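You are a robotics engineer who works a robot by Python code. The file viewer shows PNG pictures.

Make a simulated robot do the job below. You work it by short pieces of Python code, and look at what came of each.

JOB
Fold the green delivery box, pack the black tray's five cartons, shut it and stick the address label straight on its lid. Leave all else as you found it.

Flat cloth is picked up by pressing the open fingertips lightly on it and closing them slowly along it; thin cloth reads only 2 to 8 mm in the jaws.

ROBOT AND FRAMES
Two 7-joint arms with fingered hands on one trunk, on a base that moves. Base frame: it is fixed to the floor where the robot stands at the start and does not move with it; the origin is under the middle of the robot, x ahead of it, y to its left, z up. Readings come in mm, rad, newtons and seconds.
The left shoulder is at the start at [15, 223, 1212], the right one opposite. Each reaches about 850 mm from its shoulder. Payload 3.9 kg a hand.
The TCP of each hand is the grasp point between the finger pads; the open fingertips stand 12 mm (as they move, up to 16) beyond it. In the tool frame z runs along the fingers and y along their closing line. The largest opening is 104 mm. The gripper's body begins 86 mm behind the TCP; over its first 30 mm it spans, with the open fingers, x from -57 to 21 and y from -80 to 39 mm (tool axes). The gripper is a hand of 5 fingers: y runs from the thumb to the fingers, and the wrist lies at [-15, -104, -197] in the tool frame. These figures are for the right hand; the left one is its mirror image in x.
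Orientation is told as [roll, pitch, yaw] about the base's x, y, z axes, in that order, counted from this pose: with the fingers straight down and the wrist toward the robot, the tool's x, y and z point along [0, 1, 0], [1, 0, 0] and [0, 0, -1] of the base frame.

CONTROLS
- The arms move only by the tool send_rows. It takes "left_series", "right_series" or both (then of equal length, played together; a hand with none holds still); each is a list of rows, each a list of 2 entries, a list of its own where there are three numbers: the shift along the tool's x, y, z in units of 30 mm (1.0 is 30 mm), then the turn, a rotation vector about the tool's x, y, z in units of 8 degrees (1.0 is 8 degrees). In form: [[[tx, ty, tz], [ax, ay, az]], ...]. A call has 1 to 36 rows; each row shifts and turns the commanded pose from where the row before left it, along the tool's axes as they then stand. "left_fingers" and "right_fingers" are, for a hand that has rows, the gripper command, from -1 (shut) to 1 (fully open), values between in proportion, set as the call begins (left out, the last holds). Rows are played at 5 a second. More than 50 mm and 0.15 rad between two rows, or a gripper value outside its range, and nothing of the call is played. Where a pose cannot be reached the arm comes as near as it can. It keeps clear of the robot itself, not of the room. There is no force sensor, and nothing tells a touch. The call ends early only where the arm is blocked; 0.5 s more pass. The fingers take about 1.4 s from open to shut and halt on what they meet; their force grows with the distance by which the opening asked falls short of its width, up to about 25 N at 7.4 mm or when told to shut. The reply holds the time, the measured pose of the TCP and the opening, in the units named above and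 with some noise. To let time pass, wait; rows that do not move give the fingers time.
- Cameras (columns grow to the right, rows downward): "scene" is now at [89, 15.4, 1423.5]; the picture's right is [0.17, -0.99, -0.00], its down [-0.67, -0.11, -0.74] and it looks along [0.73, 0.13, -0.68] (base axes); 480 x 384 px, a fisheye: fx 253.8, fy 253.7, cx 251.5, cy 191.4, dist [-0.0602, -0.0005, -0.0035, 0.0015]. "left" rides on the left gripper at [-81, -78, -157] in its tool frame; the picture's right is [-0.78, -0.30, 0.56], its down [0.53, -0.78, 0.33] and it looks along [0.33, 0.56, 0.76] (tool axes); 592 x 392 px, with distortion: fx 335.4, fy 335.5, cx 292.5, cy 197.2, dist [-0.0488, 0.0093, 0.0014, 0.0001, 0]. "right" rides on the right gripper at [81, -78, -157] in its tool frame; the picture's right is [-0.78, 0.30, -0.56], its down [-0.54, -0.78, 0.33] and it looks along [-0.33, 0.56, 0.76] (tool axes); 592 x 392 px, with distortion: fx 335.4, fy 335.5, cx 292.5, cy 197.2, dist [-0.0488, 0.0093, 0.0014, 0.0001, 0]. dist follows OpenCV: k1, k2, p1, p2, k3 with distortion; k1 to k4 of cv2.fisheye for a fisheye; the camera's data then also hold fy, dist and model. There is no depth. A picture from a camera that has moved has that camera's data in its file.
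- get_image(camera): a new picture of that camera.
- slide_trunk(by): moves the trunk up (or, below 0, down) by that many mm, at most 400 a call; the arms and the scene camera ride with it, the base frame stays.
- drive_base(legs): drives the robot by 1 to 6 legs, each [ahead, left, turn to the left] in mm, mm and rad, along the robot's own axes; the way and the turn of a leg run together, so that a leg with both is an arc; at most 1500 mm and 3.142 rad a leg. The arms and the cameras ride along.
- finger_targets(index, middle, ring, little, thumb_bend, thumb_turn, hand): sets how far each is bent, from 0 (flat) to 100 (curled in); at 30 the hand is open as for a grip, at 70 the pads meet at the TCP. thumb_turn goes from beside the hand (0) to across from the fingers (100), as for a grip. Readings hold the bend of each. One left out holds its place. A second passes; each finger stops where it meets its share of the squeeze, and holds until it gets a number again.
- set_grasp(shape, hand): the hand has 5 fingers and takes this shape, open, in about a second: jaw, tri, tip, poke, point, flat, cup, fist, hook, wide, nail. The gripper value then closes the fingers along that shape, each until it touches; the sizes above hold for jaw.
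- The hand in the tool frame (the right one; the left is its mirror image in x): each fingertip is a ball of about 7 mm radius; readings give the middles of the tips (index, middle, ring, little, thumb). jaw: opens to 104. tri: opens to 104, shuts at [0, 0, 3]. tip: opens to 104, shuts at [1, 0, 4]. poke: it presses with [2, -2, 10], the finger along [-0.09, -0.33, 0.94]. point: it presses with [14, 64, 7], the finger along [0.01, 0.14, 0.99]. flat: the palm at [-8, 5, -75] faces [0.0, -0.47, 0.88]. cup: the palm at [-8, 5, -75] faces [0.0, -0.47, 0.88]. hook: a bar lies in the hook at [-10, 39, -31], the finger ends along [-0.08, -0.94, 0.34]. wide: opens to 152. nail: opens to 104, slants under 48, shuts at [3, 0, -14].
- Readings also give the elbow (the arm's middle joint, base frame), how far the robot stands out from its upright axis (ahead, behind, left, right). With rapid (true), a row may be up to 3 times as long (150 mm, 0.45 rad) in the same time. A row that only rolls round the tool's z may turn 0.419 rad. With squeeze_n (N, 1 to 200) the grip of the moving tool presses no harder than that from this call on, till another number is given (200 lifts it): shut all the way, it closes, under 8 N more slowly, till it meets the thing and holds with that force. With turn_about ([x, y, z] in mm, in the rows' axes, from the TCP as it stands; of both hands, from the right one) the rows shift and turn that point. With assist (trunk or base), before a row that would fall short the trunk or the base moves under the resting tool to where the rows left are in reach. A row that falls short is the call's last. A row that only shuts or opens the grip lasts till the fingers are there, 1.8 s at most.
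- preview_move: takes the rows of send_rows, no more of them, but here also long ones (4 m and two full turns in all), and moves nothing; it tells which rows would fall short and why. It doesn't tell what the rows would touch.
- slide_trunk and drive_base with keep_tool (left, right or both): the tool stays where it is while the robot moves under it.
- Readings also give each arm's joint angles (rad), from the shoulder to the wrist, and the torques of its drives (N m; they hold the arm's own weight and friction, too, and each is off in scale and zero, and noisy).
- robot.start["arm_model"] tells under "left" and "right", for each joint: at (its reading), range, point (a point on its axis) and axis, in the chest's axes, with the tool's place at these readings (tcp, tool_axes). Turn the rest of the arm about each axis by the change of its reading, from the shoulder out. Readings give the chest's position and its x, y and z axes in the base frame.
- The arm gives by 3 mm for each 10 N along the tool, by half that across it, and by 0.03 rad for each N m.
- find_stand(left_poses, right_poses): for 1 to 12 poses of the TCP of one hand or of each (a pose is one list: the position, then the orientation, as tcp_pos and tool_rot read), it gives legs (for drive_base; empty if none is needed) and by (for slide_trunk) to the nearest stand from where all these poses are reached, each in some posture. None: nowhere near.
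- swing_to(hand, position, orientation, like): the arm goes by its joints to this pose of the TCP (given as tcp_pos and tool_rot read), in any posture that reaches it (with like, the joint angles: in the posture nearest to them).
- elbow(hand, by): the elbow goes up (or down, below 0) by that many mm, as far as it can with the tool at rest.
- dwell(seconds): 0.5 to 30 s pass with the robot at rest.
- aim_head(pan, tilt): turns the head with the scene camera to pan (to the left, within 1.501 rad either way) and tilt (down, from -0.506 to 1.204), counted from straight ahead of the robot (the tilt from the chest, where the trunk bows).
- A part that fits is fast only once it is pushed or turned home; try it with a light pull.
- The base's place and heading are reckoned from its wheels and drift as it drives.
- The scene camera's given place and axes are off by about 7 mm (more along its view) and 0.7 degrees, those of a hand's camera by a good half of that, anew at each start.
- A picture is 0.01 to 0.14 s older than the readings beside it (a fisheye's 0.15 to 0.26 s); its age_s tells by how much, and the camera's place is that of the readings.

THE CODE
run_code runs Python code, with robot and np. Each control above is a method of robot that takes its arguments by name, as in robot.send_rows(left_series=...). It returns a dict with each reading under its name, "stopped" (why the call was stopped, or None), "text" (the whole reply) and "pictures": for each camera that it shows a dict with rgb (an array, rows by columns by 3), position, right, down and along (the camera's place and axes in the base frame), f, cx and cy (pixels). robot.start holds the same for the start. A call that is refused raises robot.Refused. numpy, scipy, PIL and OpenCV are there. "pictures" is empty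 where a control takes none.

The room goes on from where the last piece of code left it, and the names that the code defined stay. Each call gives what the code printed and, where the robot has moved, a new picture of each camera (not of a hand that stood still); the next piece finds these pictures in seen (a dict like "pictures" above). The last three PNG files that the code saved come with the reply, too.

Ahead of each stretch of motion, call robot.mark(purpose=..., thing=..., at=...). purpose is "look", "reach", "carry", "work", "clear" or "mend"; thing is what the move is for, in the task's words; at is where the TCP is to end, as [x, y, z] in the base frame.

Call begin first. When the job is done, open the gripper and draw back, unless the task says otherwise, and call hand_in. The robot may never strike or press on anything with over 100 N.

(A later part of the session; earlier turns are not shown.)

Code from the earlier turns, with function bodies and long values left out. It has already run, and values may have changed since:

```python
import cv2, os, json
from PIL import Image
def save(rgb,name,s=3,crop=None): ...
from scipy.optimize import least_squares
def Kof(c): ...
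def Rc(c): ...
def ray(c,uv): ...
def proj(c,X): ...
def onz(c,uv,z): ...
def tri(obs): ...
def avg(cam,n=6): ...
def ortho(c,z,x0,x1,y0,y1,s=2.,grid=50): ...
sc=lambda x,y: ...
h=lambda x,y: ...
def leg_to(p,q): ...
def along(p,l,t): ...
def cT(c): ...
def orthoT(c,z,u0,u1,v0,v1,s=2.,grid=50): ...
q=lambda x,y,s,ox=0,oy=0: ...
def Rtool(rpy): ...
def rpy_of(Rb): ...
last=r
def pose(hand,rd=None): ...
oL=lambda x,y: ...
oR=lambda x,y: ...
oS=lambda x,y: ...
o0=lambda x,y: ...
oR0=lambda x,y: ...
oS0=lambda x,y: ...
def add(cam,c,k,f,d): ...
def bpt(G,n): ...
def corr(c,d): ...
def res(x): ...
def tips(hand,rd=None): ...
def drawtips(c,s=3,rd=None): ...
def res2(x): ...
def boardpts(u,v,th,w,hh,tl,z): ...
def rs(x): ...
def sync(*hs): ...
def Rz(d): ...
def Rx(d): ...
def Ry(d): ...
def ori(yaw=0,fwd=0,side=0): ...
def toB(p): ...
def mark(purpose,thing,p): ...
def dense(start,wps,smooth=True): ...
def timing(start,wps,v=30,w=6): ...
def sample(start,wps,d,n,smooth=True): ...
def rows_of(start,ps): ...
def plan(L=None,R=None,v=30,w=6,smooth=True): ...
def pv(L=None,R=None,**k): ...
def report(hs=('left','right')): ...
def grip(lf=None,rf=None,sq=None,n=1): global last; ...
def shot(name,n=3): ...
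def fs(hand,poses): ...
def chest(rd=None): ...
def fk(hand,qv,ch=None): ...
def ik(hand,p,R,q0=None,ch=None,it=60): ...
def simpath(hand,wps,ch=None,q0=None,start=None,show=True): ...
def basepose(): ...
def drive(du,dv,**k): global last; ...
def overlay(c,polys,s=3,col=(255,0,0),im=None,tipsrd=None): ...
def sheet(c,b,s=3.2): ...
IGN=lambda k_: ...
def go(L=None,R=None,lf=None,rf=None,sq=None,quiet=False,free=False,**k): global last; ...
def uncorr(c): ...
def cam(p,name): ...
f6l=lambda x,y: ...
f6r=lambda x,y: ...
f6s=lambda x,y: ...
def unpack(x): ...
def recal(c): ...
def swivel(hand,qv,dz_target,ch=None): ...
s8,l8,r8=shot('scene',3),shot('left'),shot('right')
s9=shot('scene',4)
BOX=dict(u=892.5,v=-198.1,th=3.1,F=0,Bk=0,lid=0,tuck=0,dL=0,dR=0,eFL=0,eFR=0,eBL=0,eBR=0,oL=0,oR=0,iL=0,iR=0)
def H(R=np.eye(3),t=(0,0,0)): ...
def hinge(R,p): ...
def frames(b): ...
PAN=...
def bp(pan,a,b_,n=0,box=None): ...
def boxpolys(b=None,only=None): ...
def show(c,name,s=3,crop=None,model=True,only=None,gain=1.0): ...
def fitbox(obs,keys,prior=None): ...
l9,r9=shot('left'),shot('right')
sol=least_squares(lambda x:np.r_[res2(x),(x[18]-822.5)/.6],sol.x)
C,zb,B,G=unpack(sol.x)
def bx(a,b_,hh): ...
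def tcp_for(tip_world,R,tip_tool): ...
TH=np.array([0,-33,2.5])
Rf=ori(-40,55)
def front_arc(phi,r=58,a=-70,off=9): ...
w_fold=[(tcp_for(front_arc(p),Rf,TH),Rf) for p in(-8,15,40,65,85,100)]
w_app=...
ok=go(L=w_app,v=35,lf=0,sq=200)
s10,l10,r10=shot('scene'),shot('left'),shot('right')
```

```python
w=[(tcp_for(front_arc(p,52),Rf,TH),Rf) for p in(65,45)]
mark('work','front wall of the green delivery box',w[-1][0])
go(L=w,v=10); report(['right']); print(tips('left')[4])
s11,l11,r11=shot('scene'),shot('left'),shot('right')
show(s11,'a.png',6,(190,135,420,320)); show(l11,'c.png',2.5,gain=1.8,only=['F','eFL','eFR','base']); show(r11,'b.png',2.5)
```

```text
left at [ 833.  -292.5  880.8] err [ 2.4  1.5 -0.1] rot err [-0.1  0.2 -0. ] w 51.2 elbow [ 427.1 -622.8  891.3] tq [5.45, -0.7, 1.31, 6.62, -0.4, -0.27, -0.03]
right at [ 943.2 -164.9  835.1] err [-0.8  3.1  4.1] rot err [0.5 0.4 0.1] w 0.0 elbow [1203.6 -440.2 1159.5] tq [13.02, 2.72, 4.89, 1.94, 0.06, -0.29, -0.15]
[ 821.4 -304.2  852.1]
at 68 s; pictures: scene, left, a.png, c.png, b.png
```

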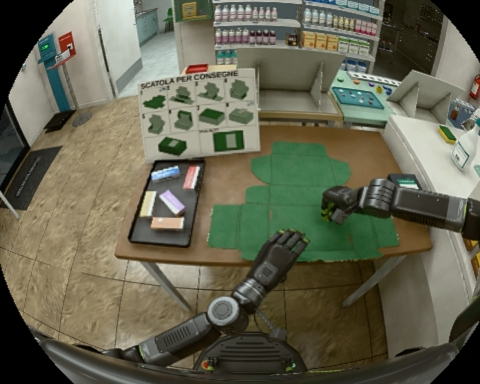

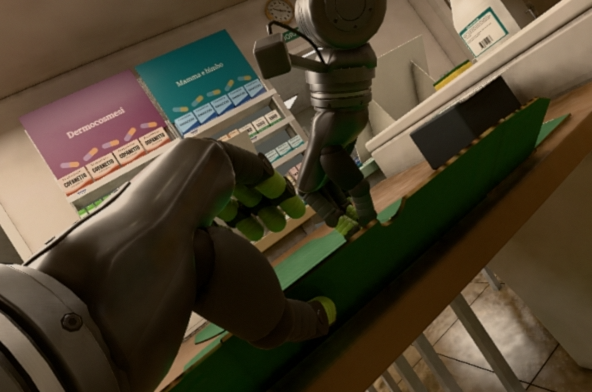

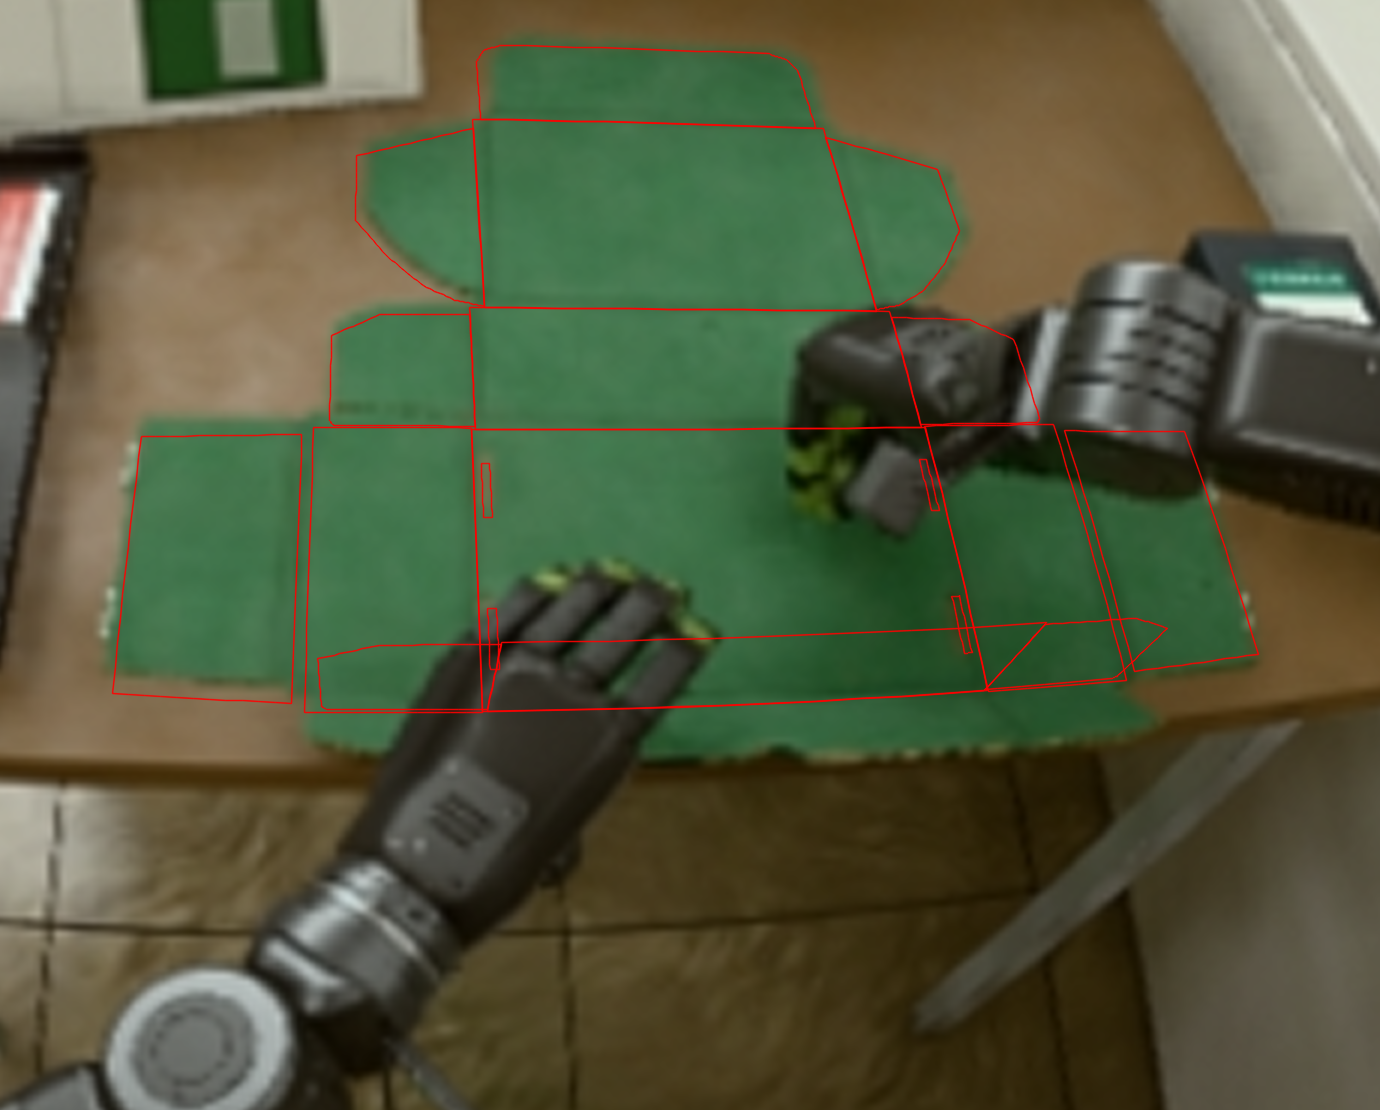

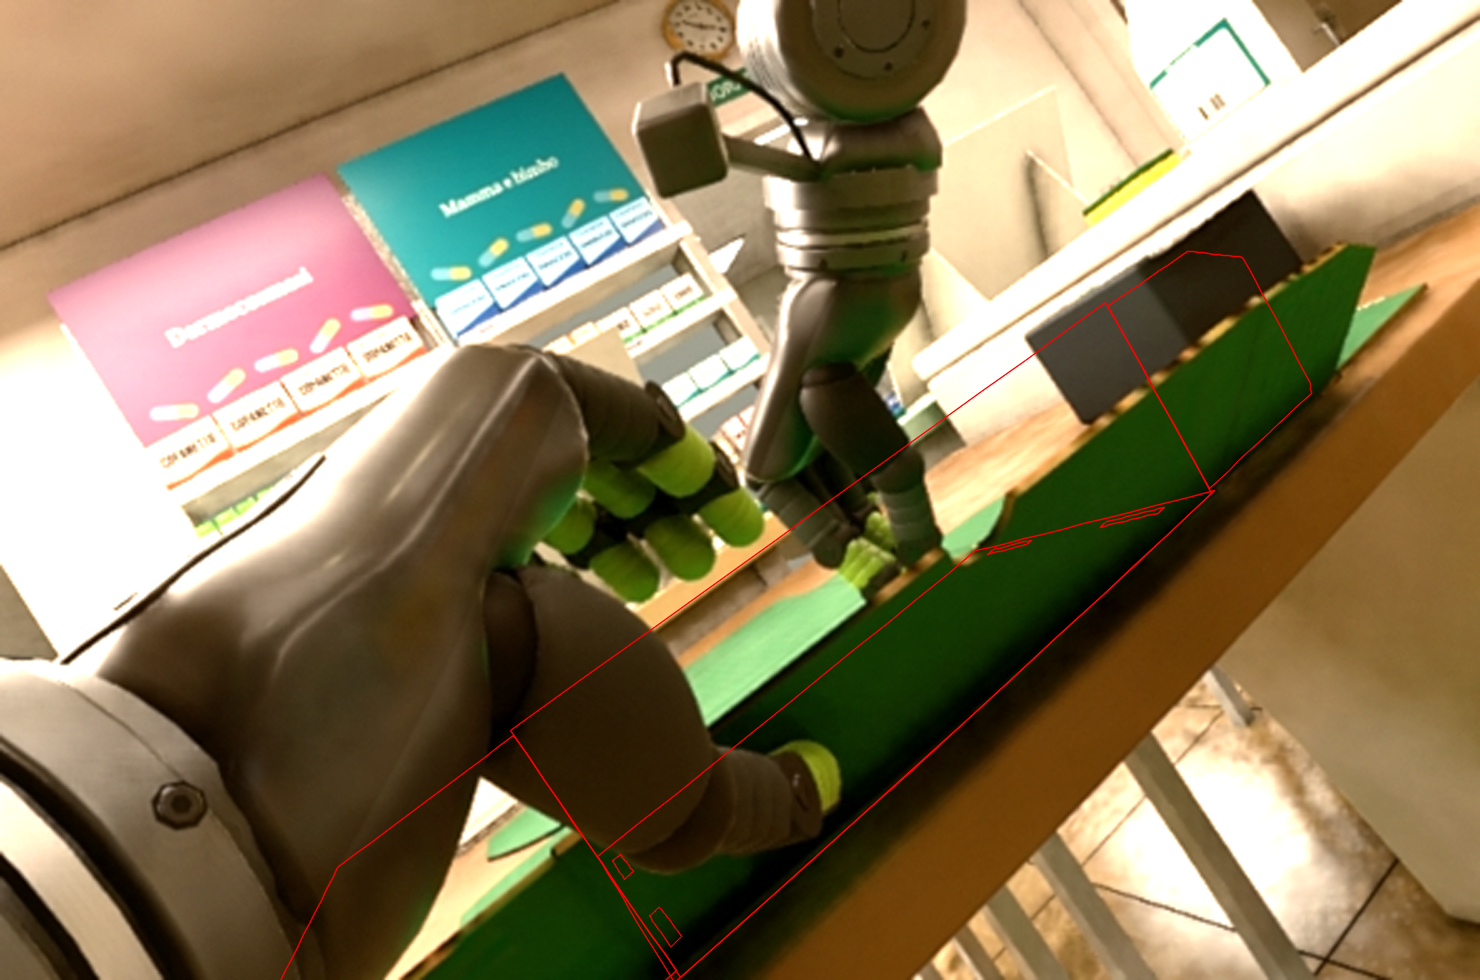

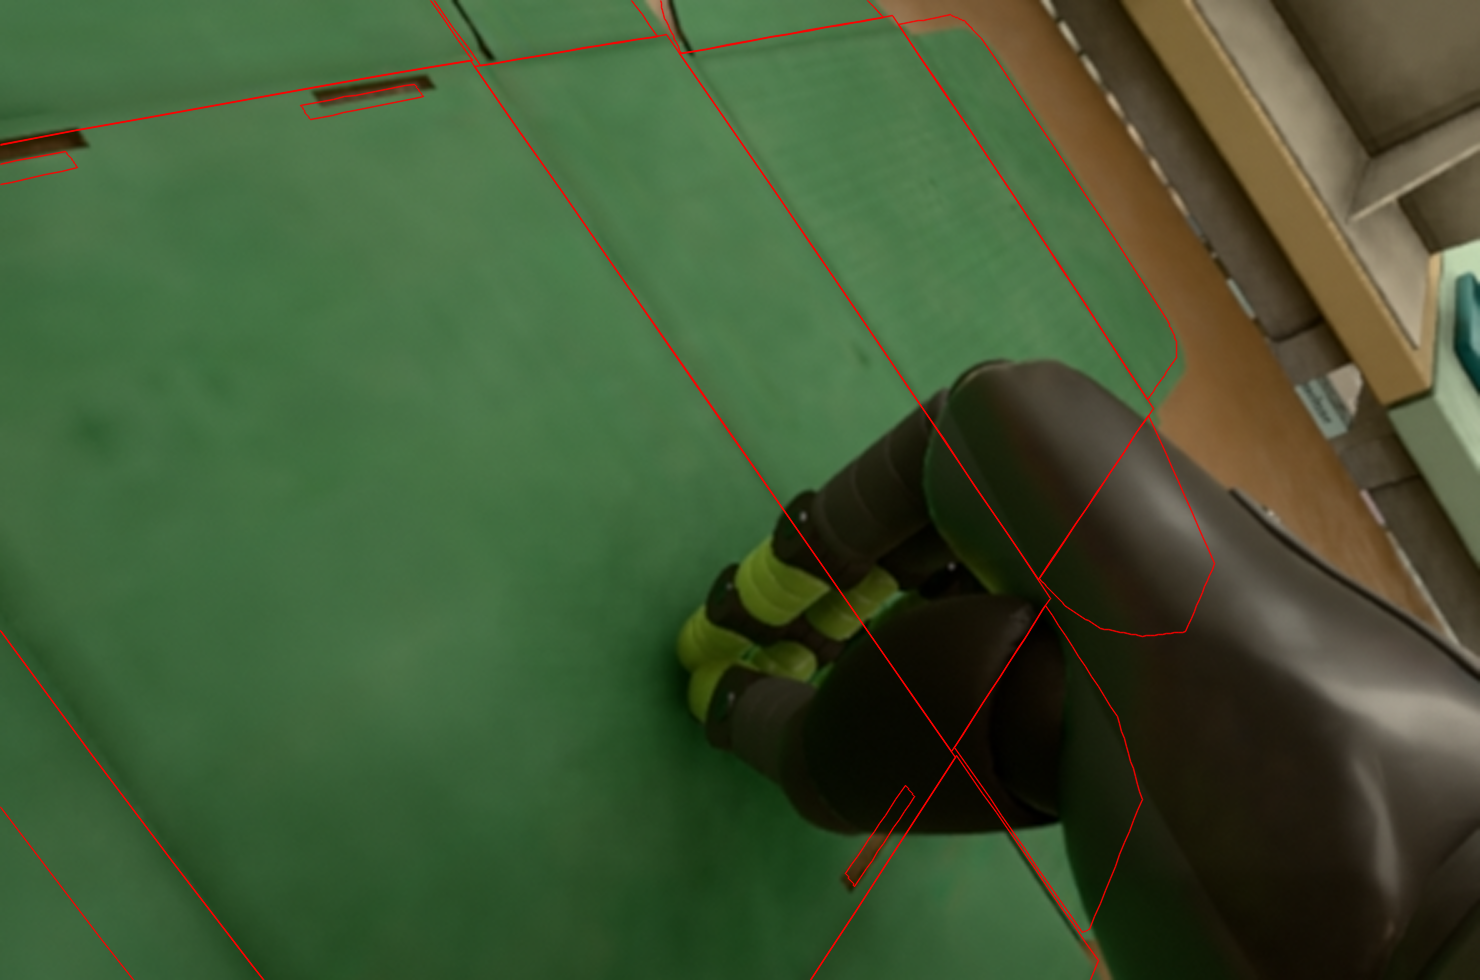

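```python
BOX['F']=45
fitbox([(r11,'base',-115.3,78,h(492,60)),(r11,'base',-107.5,156,h(693,55)),(r11,'base',-111.1,56,h(429,82)),(r11,'base',-111.1,25,h(316,97)),(r11,'base',-111.1,-25,h(83,137)),(r11,'base',8.2,142,h(862,355)),(r11,'base',111.1,25,h(846,884)),
 (l11,'eFR',186.5,-136.5,h(1374,248)),(l11,'eFR',162,-150.5,h(1343,243)),(s11,'iL',-278,-70.5,q(106,672,6,190,135)),(s11,'iL',-278,70.5,q(141,420,6,190,135)),(s11,'iR',278,-70.5,q(1260,660,6,190,135))],['u','v','th','F'])
def local(pan,X): return (np.linalg.inv(frames(BOX)[pan])@np.r_[X,1])[:3]
print('thumb in wall frame',local('F',tips('left')[4]))
w=[(tcp_for(front_arc(p,r_,off=10),Rf,TH),Rf) for p,r_ in((30,56),(12,62))]
mark('work','front wall of the green delivery box',w[-1][0])
go(L=w,v=10); report(['right']); print(tips('left')[4])
s12,l12=shot('scene'),shot('left')
show(s12,'a.png',6,(190,135,420,320)); show(l12,'c.png',2.5,gain=1.8,only=['F','eFL','eFR','base'])
```

```text
{'u': 888.2, 'v': -187.4, 'th': -2.2, 'F': 43.4} res [-0.5 -0.1 -0.5  0.   0.7  0.3  0.9  1.2 -0.2  0.6 -0.4  0.9 -1.4 -1.4 -0.9  0.5  0.6 -0.3 -1.2  0.4 -0.6  0.  -0.4  1.2]
thumb in wall frame [ -62.2 -128.2   -7.9]
left at [ 823.4 -309.6  852.3] err [-0.3  0.7 -1.3] rot err [-0.   0.2  0.1] w 52.0 elbow [ 434.5 -657.5  889.5] tq [3.54, -0.31, 0.14, 6.35, -0.15, -0.05, -0.02]
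right at [ 943.3 -165.   835. ] err [-0.7  3.   4. ] rot err [0.5 0.4 0.1] w 0.0 elbow [1203.6 -440.2 1159.5] tq [13.69, 2.43, 5.03, 1.67, 0.17, -0.33, -0.18]
[ 812.7 -323.1  822.3]
at 69 s; pictures: scene, left, a.png, c.png
```

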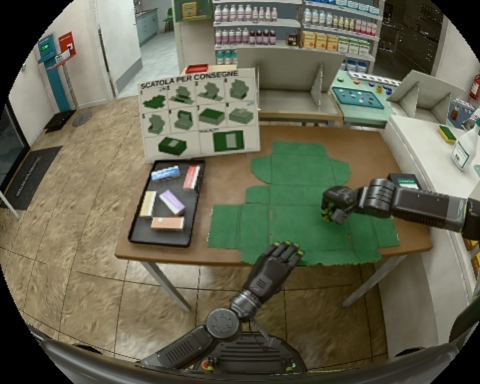

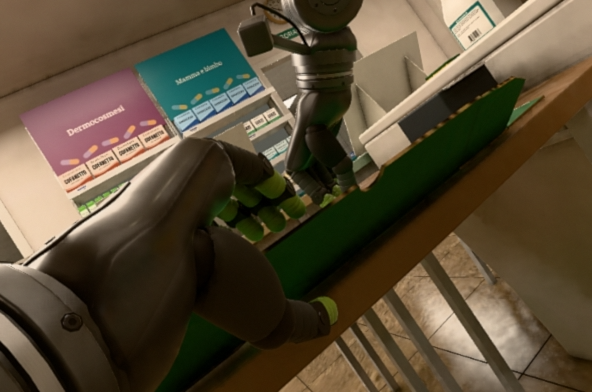

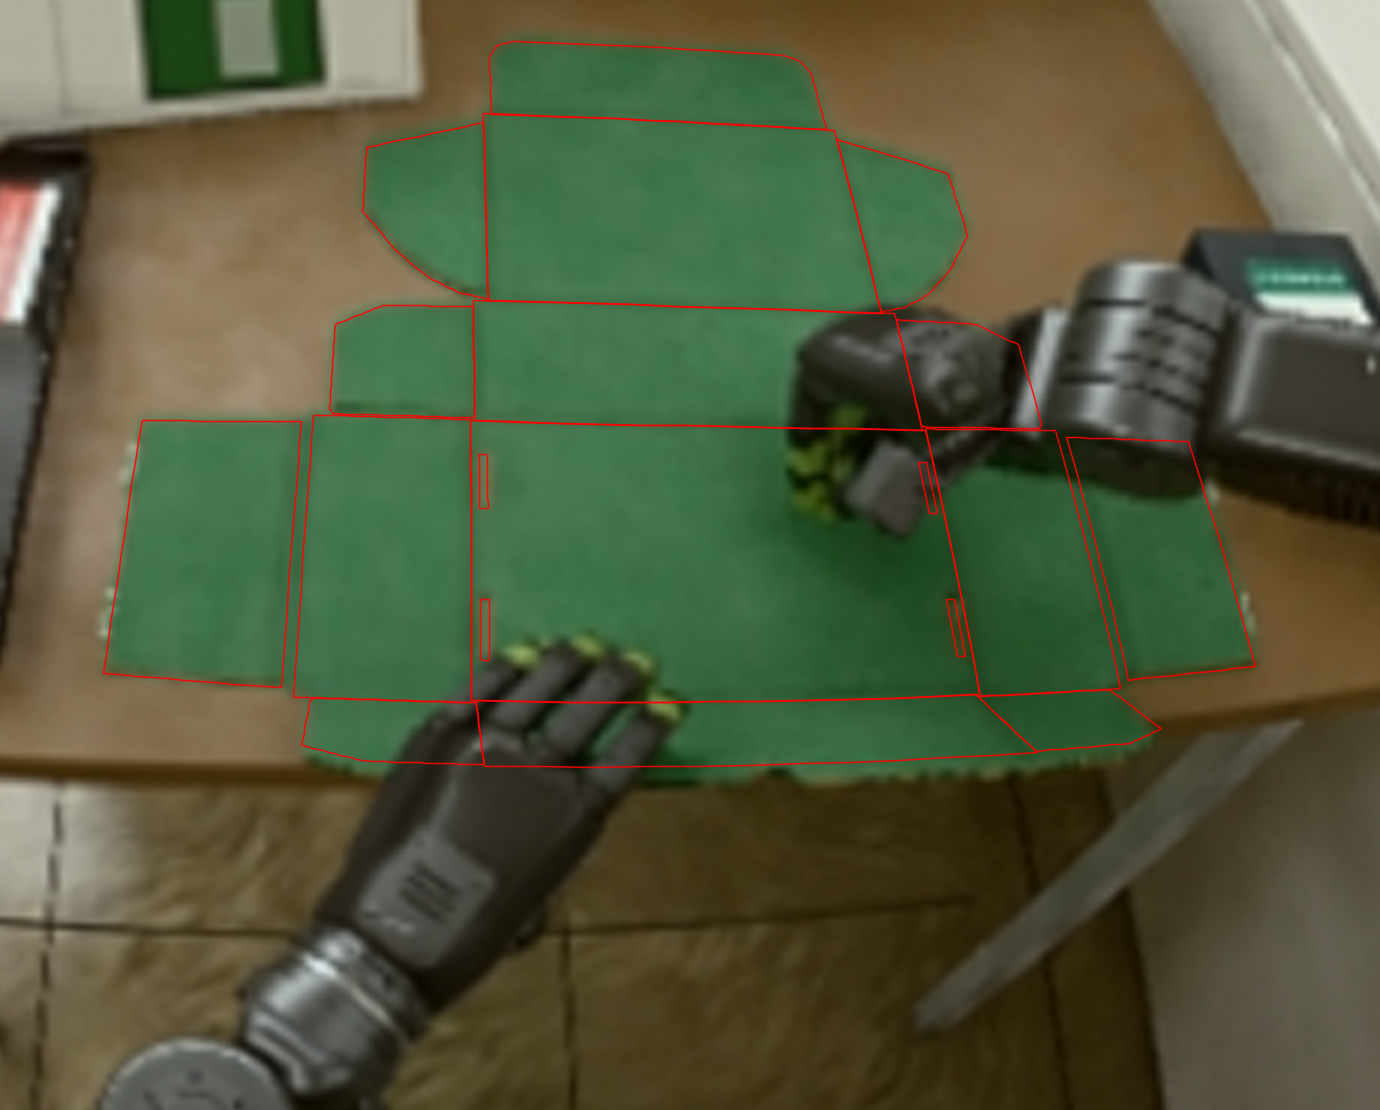

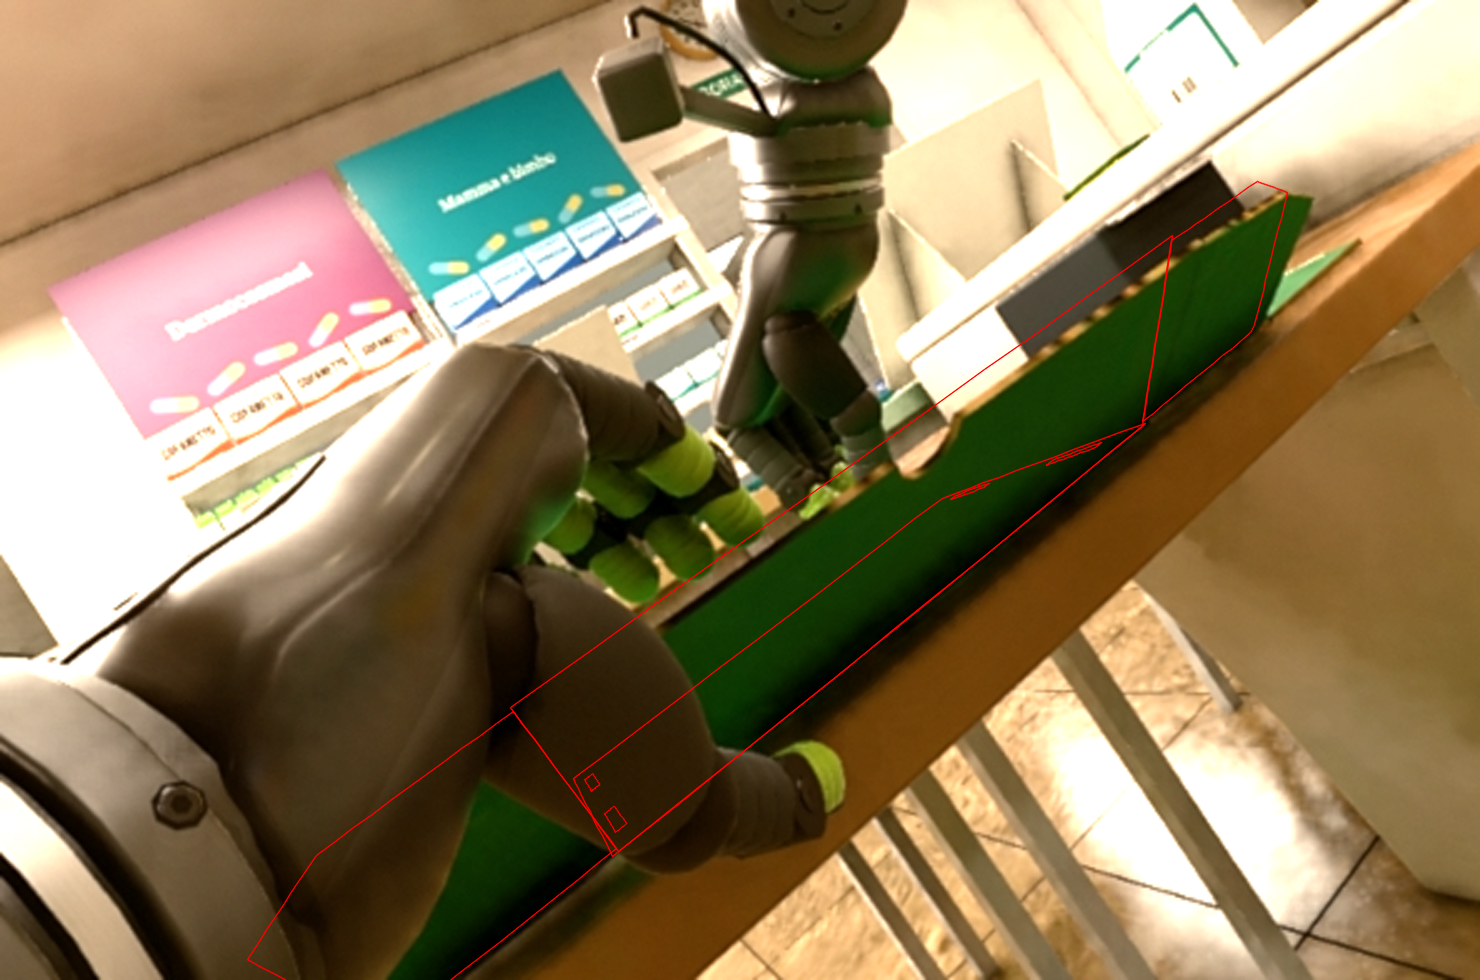

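```python
fitbox([(l12,'eFR',186.5,-136.5,h(1311,198)),(l12,'eFR',162,-150.5,h(1288,192)),(s12,'eFL',-186.5,-136.5,q(300,754,6,190,135))],['F'])
def force(hand,rd,ref):
    P_,R_,pts,axs=fk(hand,rd[hand+'_joint angles'],chest(rd)); J=np.cross(axs,P_-pts)/1000
    dt=np.array(rd[hand+'_joint torques'])-ref; w_=np.array([1,1,1,1.3,3,3,3])
    F=np.linalg.lstsq(J*w_[:,None],dt*w_,rcond=None)[0]; return F,(dt-J@F).round(1)
ref=np.array(r8['rd']['right_joint torques'])
for c in(s9,s10,s11,s12): print('right pushes',force('right',c['rd'],ref))
print('left pushes',force('left',s10['rd'],np.array([8.3,-0.8,2.0,6.6,-0.3,0.1,0])))
```

```text
{'F': 35.9} res [ 0.8 -1.4  0.3 -2.3 -0.5  1.6]
right pushes (array([-1.1,  2.5, -7.7]), array([-0.8,  0.6,  0.5,  0.2, -0.2,  0.1, -0.1]))
right pushes (array([ -1.2,  -3.2, -16.6]), array([-1.3,  1.6,  0.6,  0.1, -0.1,  0.5, -0.1]))
right pushes (array([ 0.6, -3.9, -6.8]), array([-0.7,  1. ,  0.1,  0.1, -0.1,  0.3, -0.1]))
right pushes (array([ 0.7, -3.6, -6.3]), array([-0.3,  0.7, -0. , -0.1,  0. ,  0.2, -0.2]))
left pushes (array([4.1, 4.3, 1.8]), array([-0.8, -0.1,  0.8, -0.4, -0.3, -0.3, -0.1]))
at 69 s; pictures: none, as the robot has not moved
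```

```python
def in_tool(c,hand,uv,x):
    p,R=pose(hand,c['rd']); o=R.T@(c['position']-p); d=R.T@ray(c,uv)[0]; return o+d*(x-o[0])/d[0]
l9=recal(l9); r9=recal(r9)
for nm,xy,x in[('iMCP',(160,255),12),('iPIP',(325,295),9),('iDIP',(398,318),7),('itip',(435,320),6),('tbase',(215,95),5),('tMCP',(330,178),2),('tIP',(405,248),0),('ttip',(438,285),0),('knuckle back',(112,255),0),('back',(75,80),0),('palm',(222,200),15),('mouth',(195,70),15),('t outer',(350,110),2),('t outer base',(245,40),2)]:
    print(nm,in_tool(l9,'right',q(*xy,4),x))
l8=recal(l8)
save(l8['rgb'],'a.png',9,(0,0,140,130)); save(l12['rgb'],'b.png',6,(220,0,420,220))
```

```text
iMCP [ 12.   32.6 -80.3]
iPIP [  9.   15.5 -31.2]
iDIP [ 7.   8.7 -5.9]
itip [6.  1.7 6.1]
tbase [  5.  -25.9 -87.6]
tMCP [  2.  -23.9 -45.9]
tIP [  0.  -17.2 -13.2]
ttip [  0.  -11.8   3. ]
knuckle back [  0.   39.4 -90.1]
back [   0.    -5.5 -120.7]
palm [ 15.    5.8 -73.1]
mouth [ 15.  -27.3 -96.9]
t outer [  2.  -49.4 -50.7]
t outer base [  2.  -48.7 -87.5]
at 69 s; pictures: a.png, b.png
```

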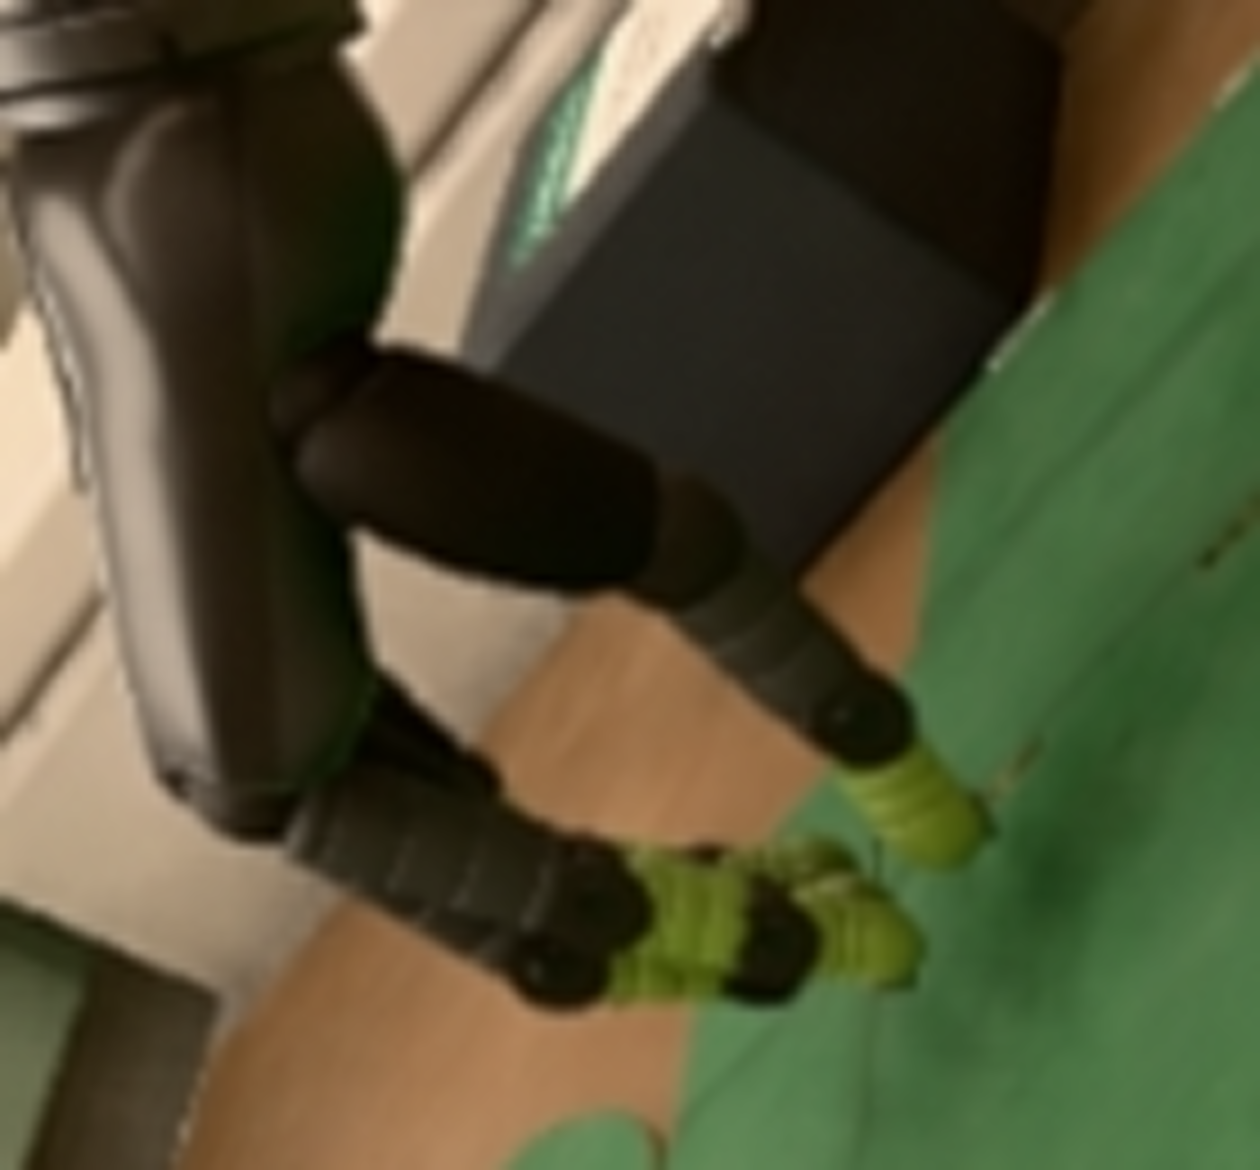

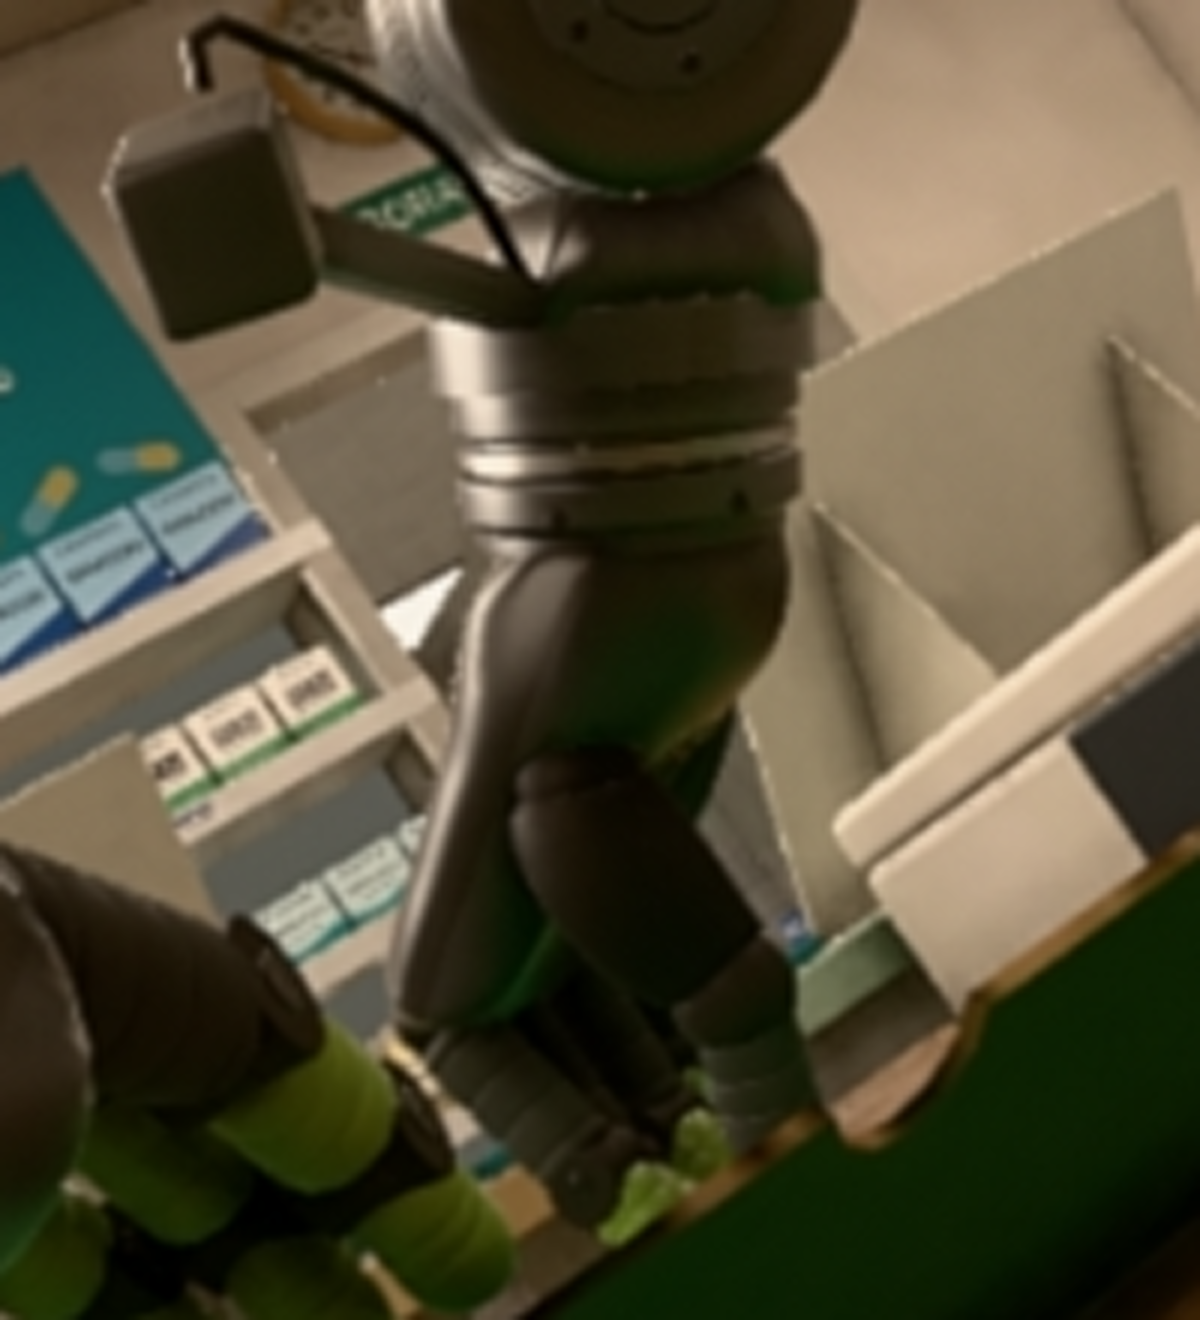

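```python
from matplotlib.path import Path as MPath
```

```text
Traceback (most recent call last):
  File "code44", line 2, in <module>
    from matplotlib.path import Path as MPath
ModuleNotFoundError: No module named 'matplotlib'
at 69 s; pictures: none, as the robot has not moved
```

```python
JAW_O=np.array([[6,59,3],[-11,59,4],[-28,60,0],[-43,57,-19],[0,-60,2.]]); JAW_S=np.array([[6,7,4],[-11,7,4],[-27,8,0],[-42,10,-12],[0,-8,3.]])
def jaw(hand,g): 
    t=JAW_S+(JAW_O-JAW_S)*(g+1)/2; return t*([1,1,1] if hand=='right' else [-1,1,1])
def knee(a,b,l1,l2,out):
    d=b-a; L=np.linalg.norm(d); e=d/L; L=min(L,l1+l2-.01); x=(l1*l1-l2*l2+L*L)/(2*L); n=np.array(out,float); n=n-e*(n@e); n/=np.linalg.norm(n)
    return a+e*x+n*np.sqrt(max(l1*l1-x*x,0))
def spheres(hand,p,R,ft):
    m=np.array([1,1,1.] if hand=='right' else [-1,1,1.]); ft=np.array(ft,float)*m; S=[]; N=[]
    def seg(a,b,r0,r1,nm):
        a=np.array(a,float); b=np.array(b,float); n=int(np.linalg.norm(b-a)/max(4,min(r0,r1)*.6))+2
        for t in np.linspace(0,1,n): S.append(np.r_[a+(b-a)*t,r0+(r1-r0)*t]); N.append(nm)
    for i,(mc,l1,l2) in enumerate([((12,28,-79),46,42),((-9,30,-82),48,45),((-28,29,-81),46,42),((-46,24,-79),38,35)]):
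        mc=np.array(mc,float); k=knee(mc,ft[i],l1,l2,np.cross(ft[i]-mc,[1,0,0])); nm='IMRL'[i]
        seg(mc,k,10,8.5,nm+'p'); seg(k,ft[i]+(k-ft[i])*.2,8.5,7.3,nm+'d'); S.append(np.r_[ft[i],7]); N.append(nm+'tip')
        seg(mc+[0,-5,-4],(mc[0]*.6-7,-35,-113),13,17,'palm')
    tb=np.array([3,-26,-90.]); k=knee(tb,ft[4],45,52,(0,-1,-.2)); seg(tb,k,15,12,'Tp'); seg(k,ft[4]+(k-ft[4])*.2,10.5,8,'Td'); S.append(np.r_[ft[4],7.5]); N.append('Ttip')
    seg((-15,-46,-122),(-15,-85,-172),33,38,'flange'); S.append(np.r_[-15,-104,-197,55]); N.append('wrist')
    S.append(np.r_[86,-86,-168,28]); N.append('cam'); seg((80,-84,-165),(15,-78,-160),9,9,'cam')
    S=np.array(S); return np.c_[p+(S[:,:3]*m)@R.T,S[:,3]],np.array(N)
def pan_dist(X,T,pl):
    L=(X-T[:3,3])@T[:3,:3]; cnt=np.array(pl,np.float32); d=np.array([max(0,-cv2.pointPolygonTest(cnt,(float(x),float(y)),True)) for x,y in L[:,:2]])
    return np.hypot(d,L[:,2]+.8)-.8
OBST={'dispenser':((1168,-150,815),(1275,-35,922)),'label':((1185,-190,905),(1275,-35,925)),'counter':((1300,-2000,0),(1800,300,940)),'shelf':((1320,-2000,0),(1800,-200,1125)),'table':((340,-291,790),(1302,295,820.3)),'tray':((375,-252,815),(572,80,846))}
def clear(H_,box=None,lim=10,skip=(),lab=''):
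    SS={hd:spheres(hd,*v) for hd,v in H_.items()}; T=frames(box or BOX); out=[]
    for hd,(S,N) in SS.items():
        for k,pl in PAN.items():
            if k in skip: continue
            d=pan_dist(S[:,:3],T[k],pl)-S[:,3]; i=d.argmin()
            if d[i]<lim:
                out.append('%s.%s-%s %.0f'%(hd[0],N[i],k,d[i]))
                if N[i].endswith('tip') or N[i].endswith('d'):
                    d2=np.where([n.endswith('tip') or n.endswith('d') for n in N],99,d); j=d2.argmin()
                    if d2[j]<min(lim,5): out.append('(%s %.0f)'%(N[j],d2[j]))
        for k,(lo,hi) in OBST.items():
            if k in skip: continue
            d=np.linalg.norm(np.maximum(0,np.maximum(np.array(lo)-S[:,:3],S[:,:3]-np.array(hi))),axis=1)-S[:,3]; i=d.argmin()
            if d[i]<lim: out.append('%s.%s-%s %.0f'%(hd[0],N[i],k,d[i]))
    if len(SS)==2:
        (A,NA),(B_,NB_)=SS['left'],SS['right']; D=np.linalg.norm(A[:,None,:3]-B_[None,:,:3],axis=2)-A[:,None,3]-B_[None,:,3]; i,j=np.unravel_index(D.argmin(),D.shape)
        if D[i,j]<35: out.append('l.%s-r.%s %.0f'%(NA[i],NB_[j],D[i,j]))
    print(lab,'; '.join(out))
def now(hd): return (*pose(hd),last[hd+'_fingertips'])
def drawhand(c,hd,name,s=3):
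    S,N=spheres(hd,*pose(hd,c['rd']),c['rd'][hd+'_fingertips']); im=cv2.resize(c['rgb'],None,fx=s,fy=s,interpolation=cv2.INTER_CUBIC)
    for x in S:
        uv=proj(c,x[:3])[0]; cv2.circle(im,tuple(((uv+.5)*s).astype(int).tolist()),int(x[3]*c['f']/((x[:3]-c['position'])@c['along'])*s),(255,0,0),1)
    Image.fromarray(im).save(name)
drawhand(l12,'right','a.png',2.5)
TH=np.array([-.4,-33.7,3.9])
Rf=ori(-42,55)
arcF=[(36,68),(55,65),(75,62),(95,58.5),(115,55),(128,53),(138,51.5)]
w_fold=[(tcp_for(front_arc(p,r_,a=-35,off=9),Rf,TH),Rf) for p,r_ in arcF]
for (p,r_),w_ in zip(arcF,w_fold): clear({'left':(*w_,last['left_fingertips']),'right':now('right')},dict(BOX,F=p),skip=('base','table'),lab=p)
pv(L=w_fold,v=12)
```

```text
36 l.Ttip-F 1
55 l.Ttip-F 1; l.Ip-r.cam 28
75 l.Ttip-F 1; l.Ip-r.cam 16
95 l.Ttip-F 1; l.Ip-r.cam 18
115 l.Ttip-F 1; l.Ip-r.cam 27
128 l.Ttip-F 0; l.Ip-r.cam 34
138 l.Ttip-F 0; r.Tp-F 9
14 rows: ['every row is in reach']
at 69 s; pictures: scene, a.png
```

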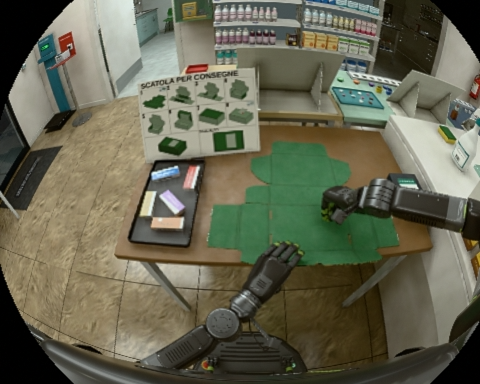

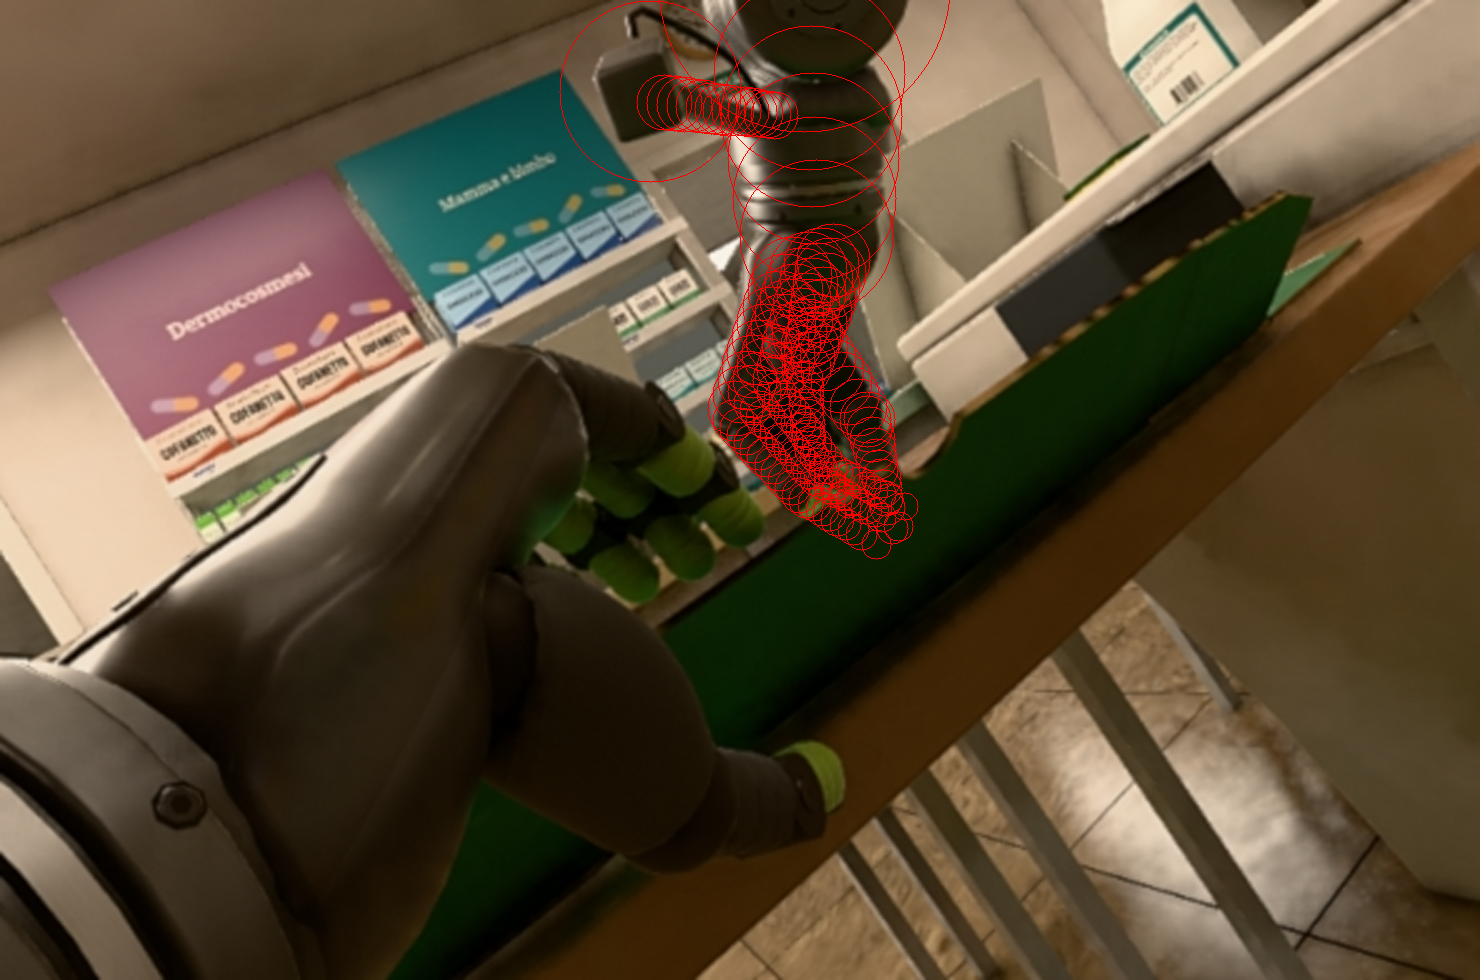

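```python
mark('work','front wall of the green delivery box',w_fold[-1][0])
go(L=[(tcp_for(front_arc(30,68,a=-37),Rf,TH),Rf)],R=[([944,-167,826.5],None)],v=14,quiet=True)
go(L=w_fold,v=11); report(['right'])
s13,l13,r13=shot('scene'),shot('left'),shot('right'); BOX['F']=138
print(force('right',last,ref))
show(s13,'a.png',6,(190,135,420,320)); show(l13,'c.png',2.5,gain=1.5,only=['F','eFL','eFR','base']); show(r13,'b.png',2.5)
```

```text
left at [ 863.  -218.3  893.8] err [ 1.  -0.8  0.8] rot err [-0.1  0.2 -0.1] w 50.2 elbow [ 447.4 -531.5  900.4] tq [9.47, 0.24, 3.27, 3.77, -0.43, 0.44, -0.28]
right at [ 942.9 -163.9  835. ] err [-1.1  3.1  8.5] rot err [0.8 0.3 0.1] w 0.0 elbow [1205.7 -437.9 1160. ] tq [7.34, 1.08, 1.83, 1.67, 0.25, -0.48, -0.14]
(array([ -3. ,  -0.7, -19.9]), array([-1.3,  1.3,  0.7,  0.3, -0.3,  0.3, -0.1]))
at 74 s; pictures: scene, left, a.png, c.png, b.png
```

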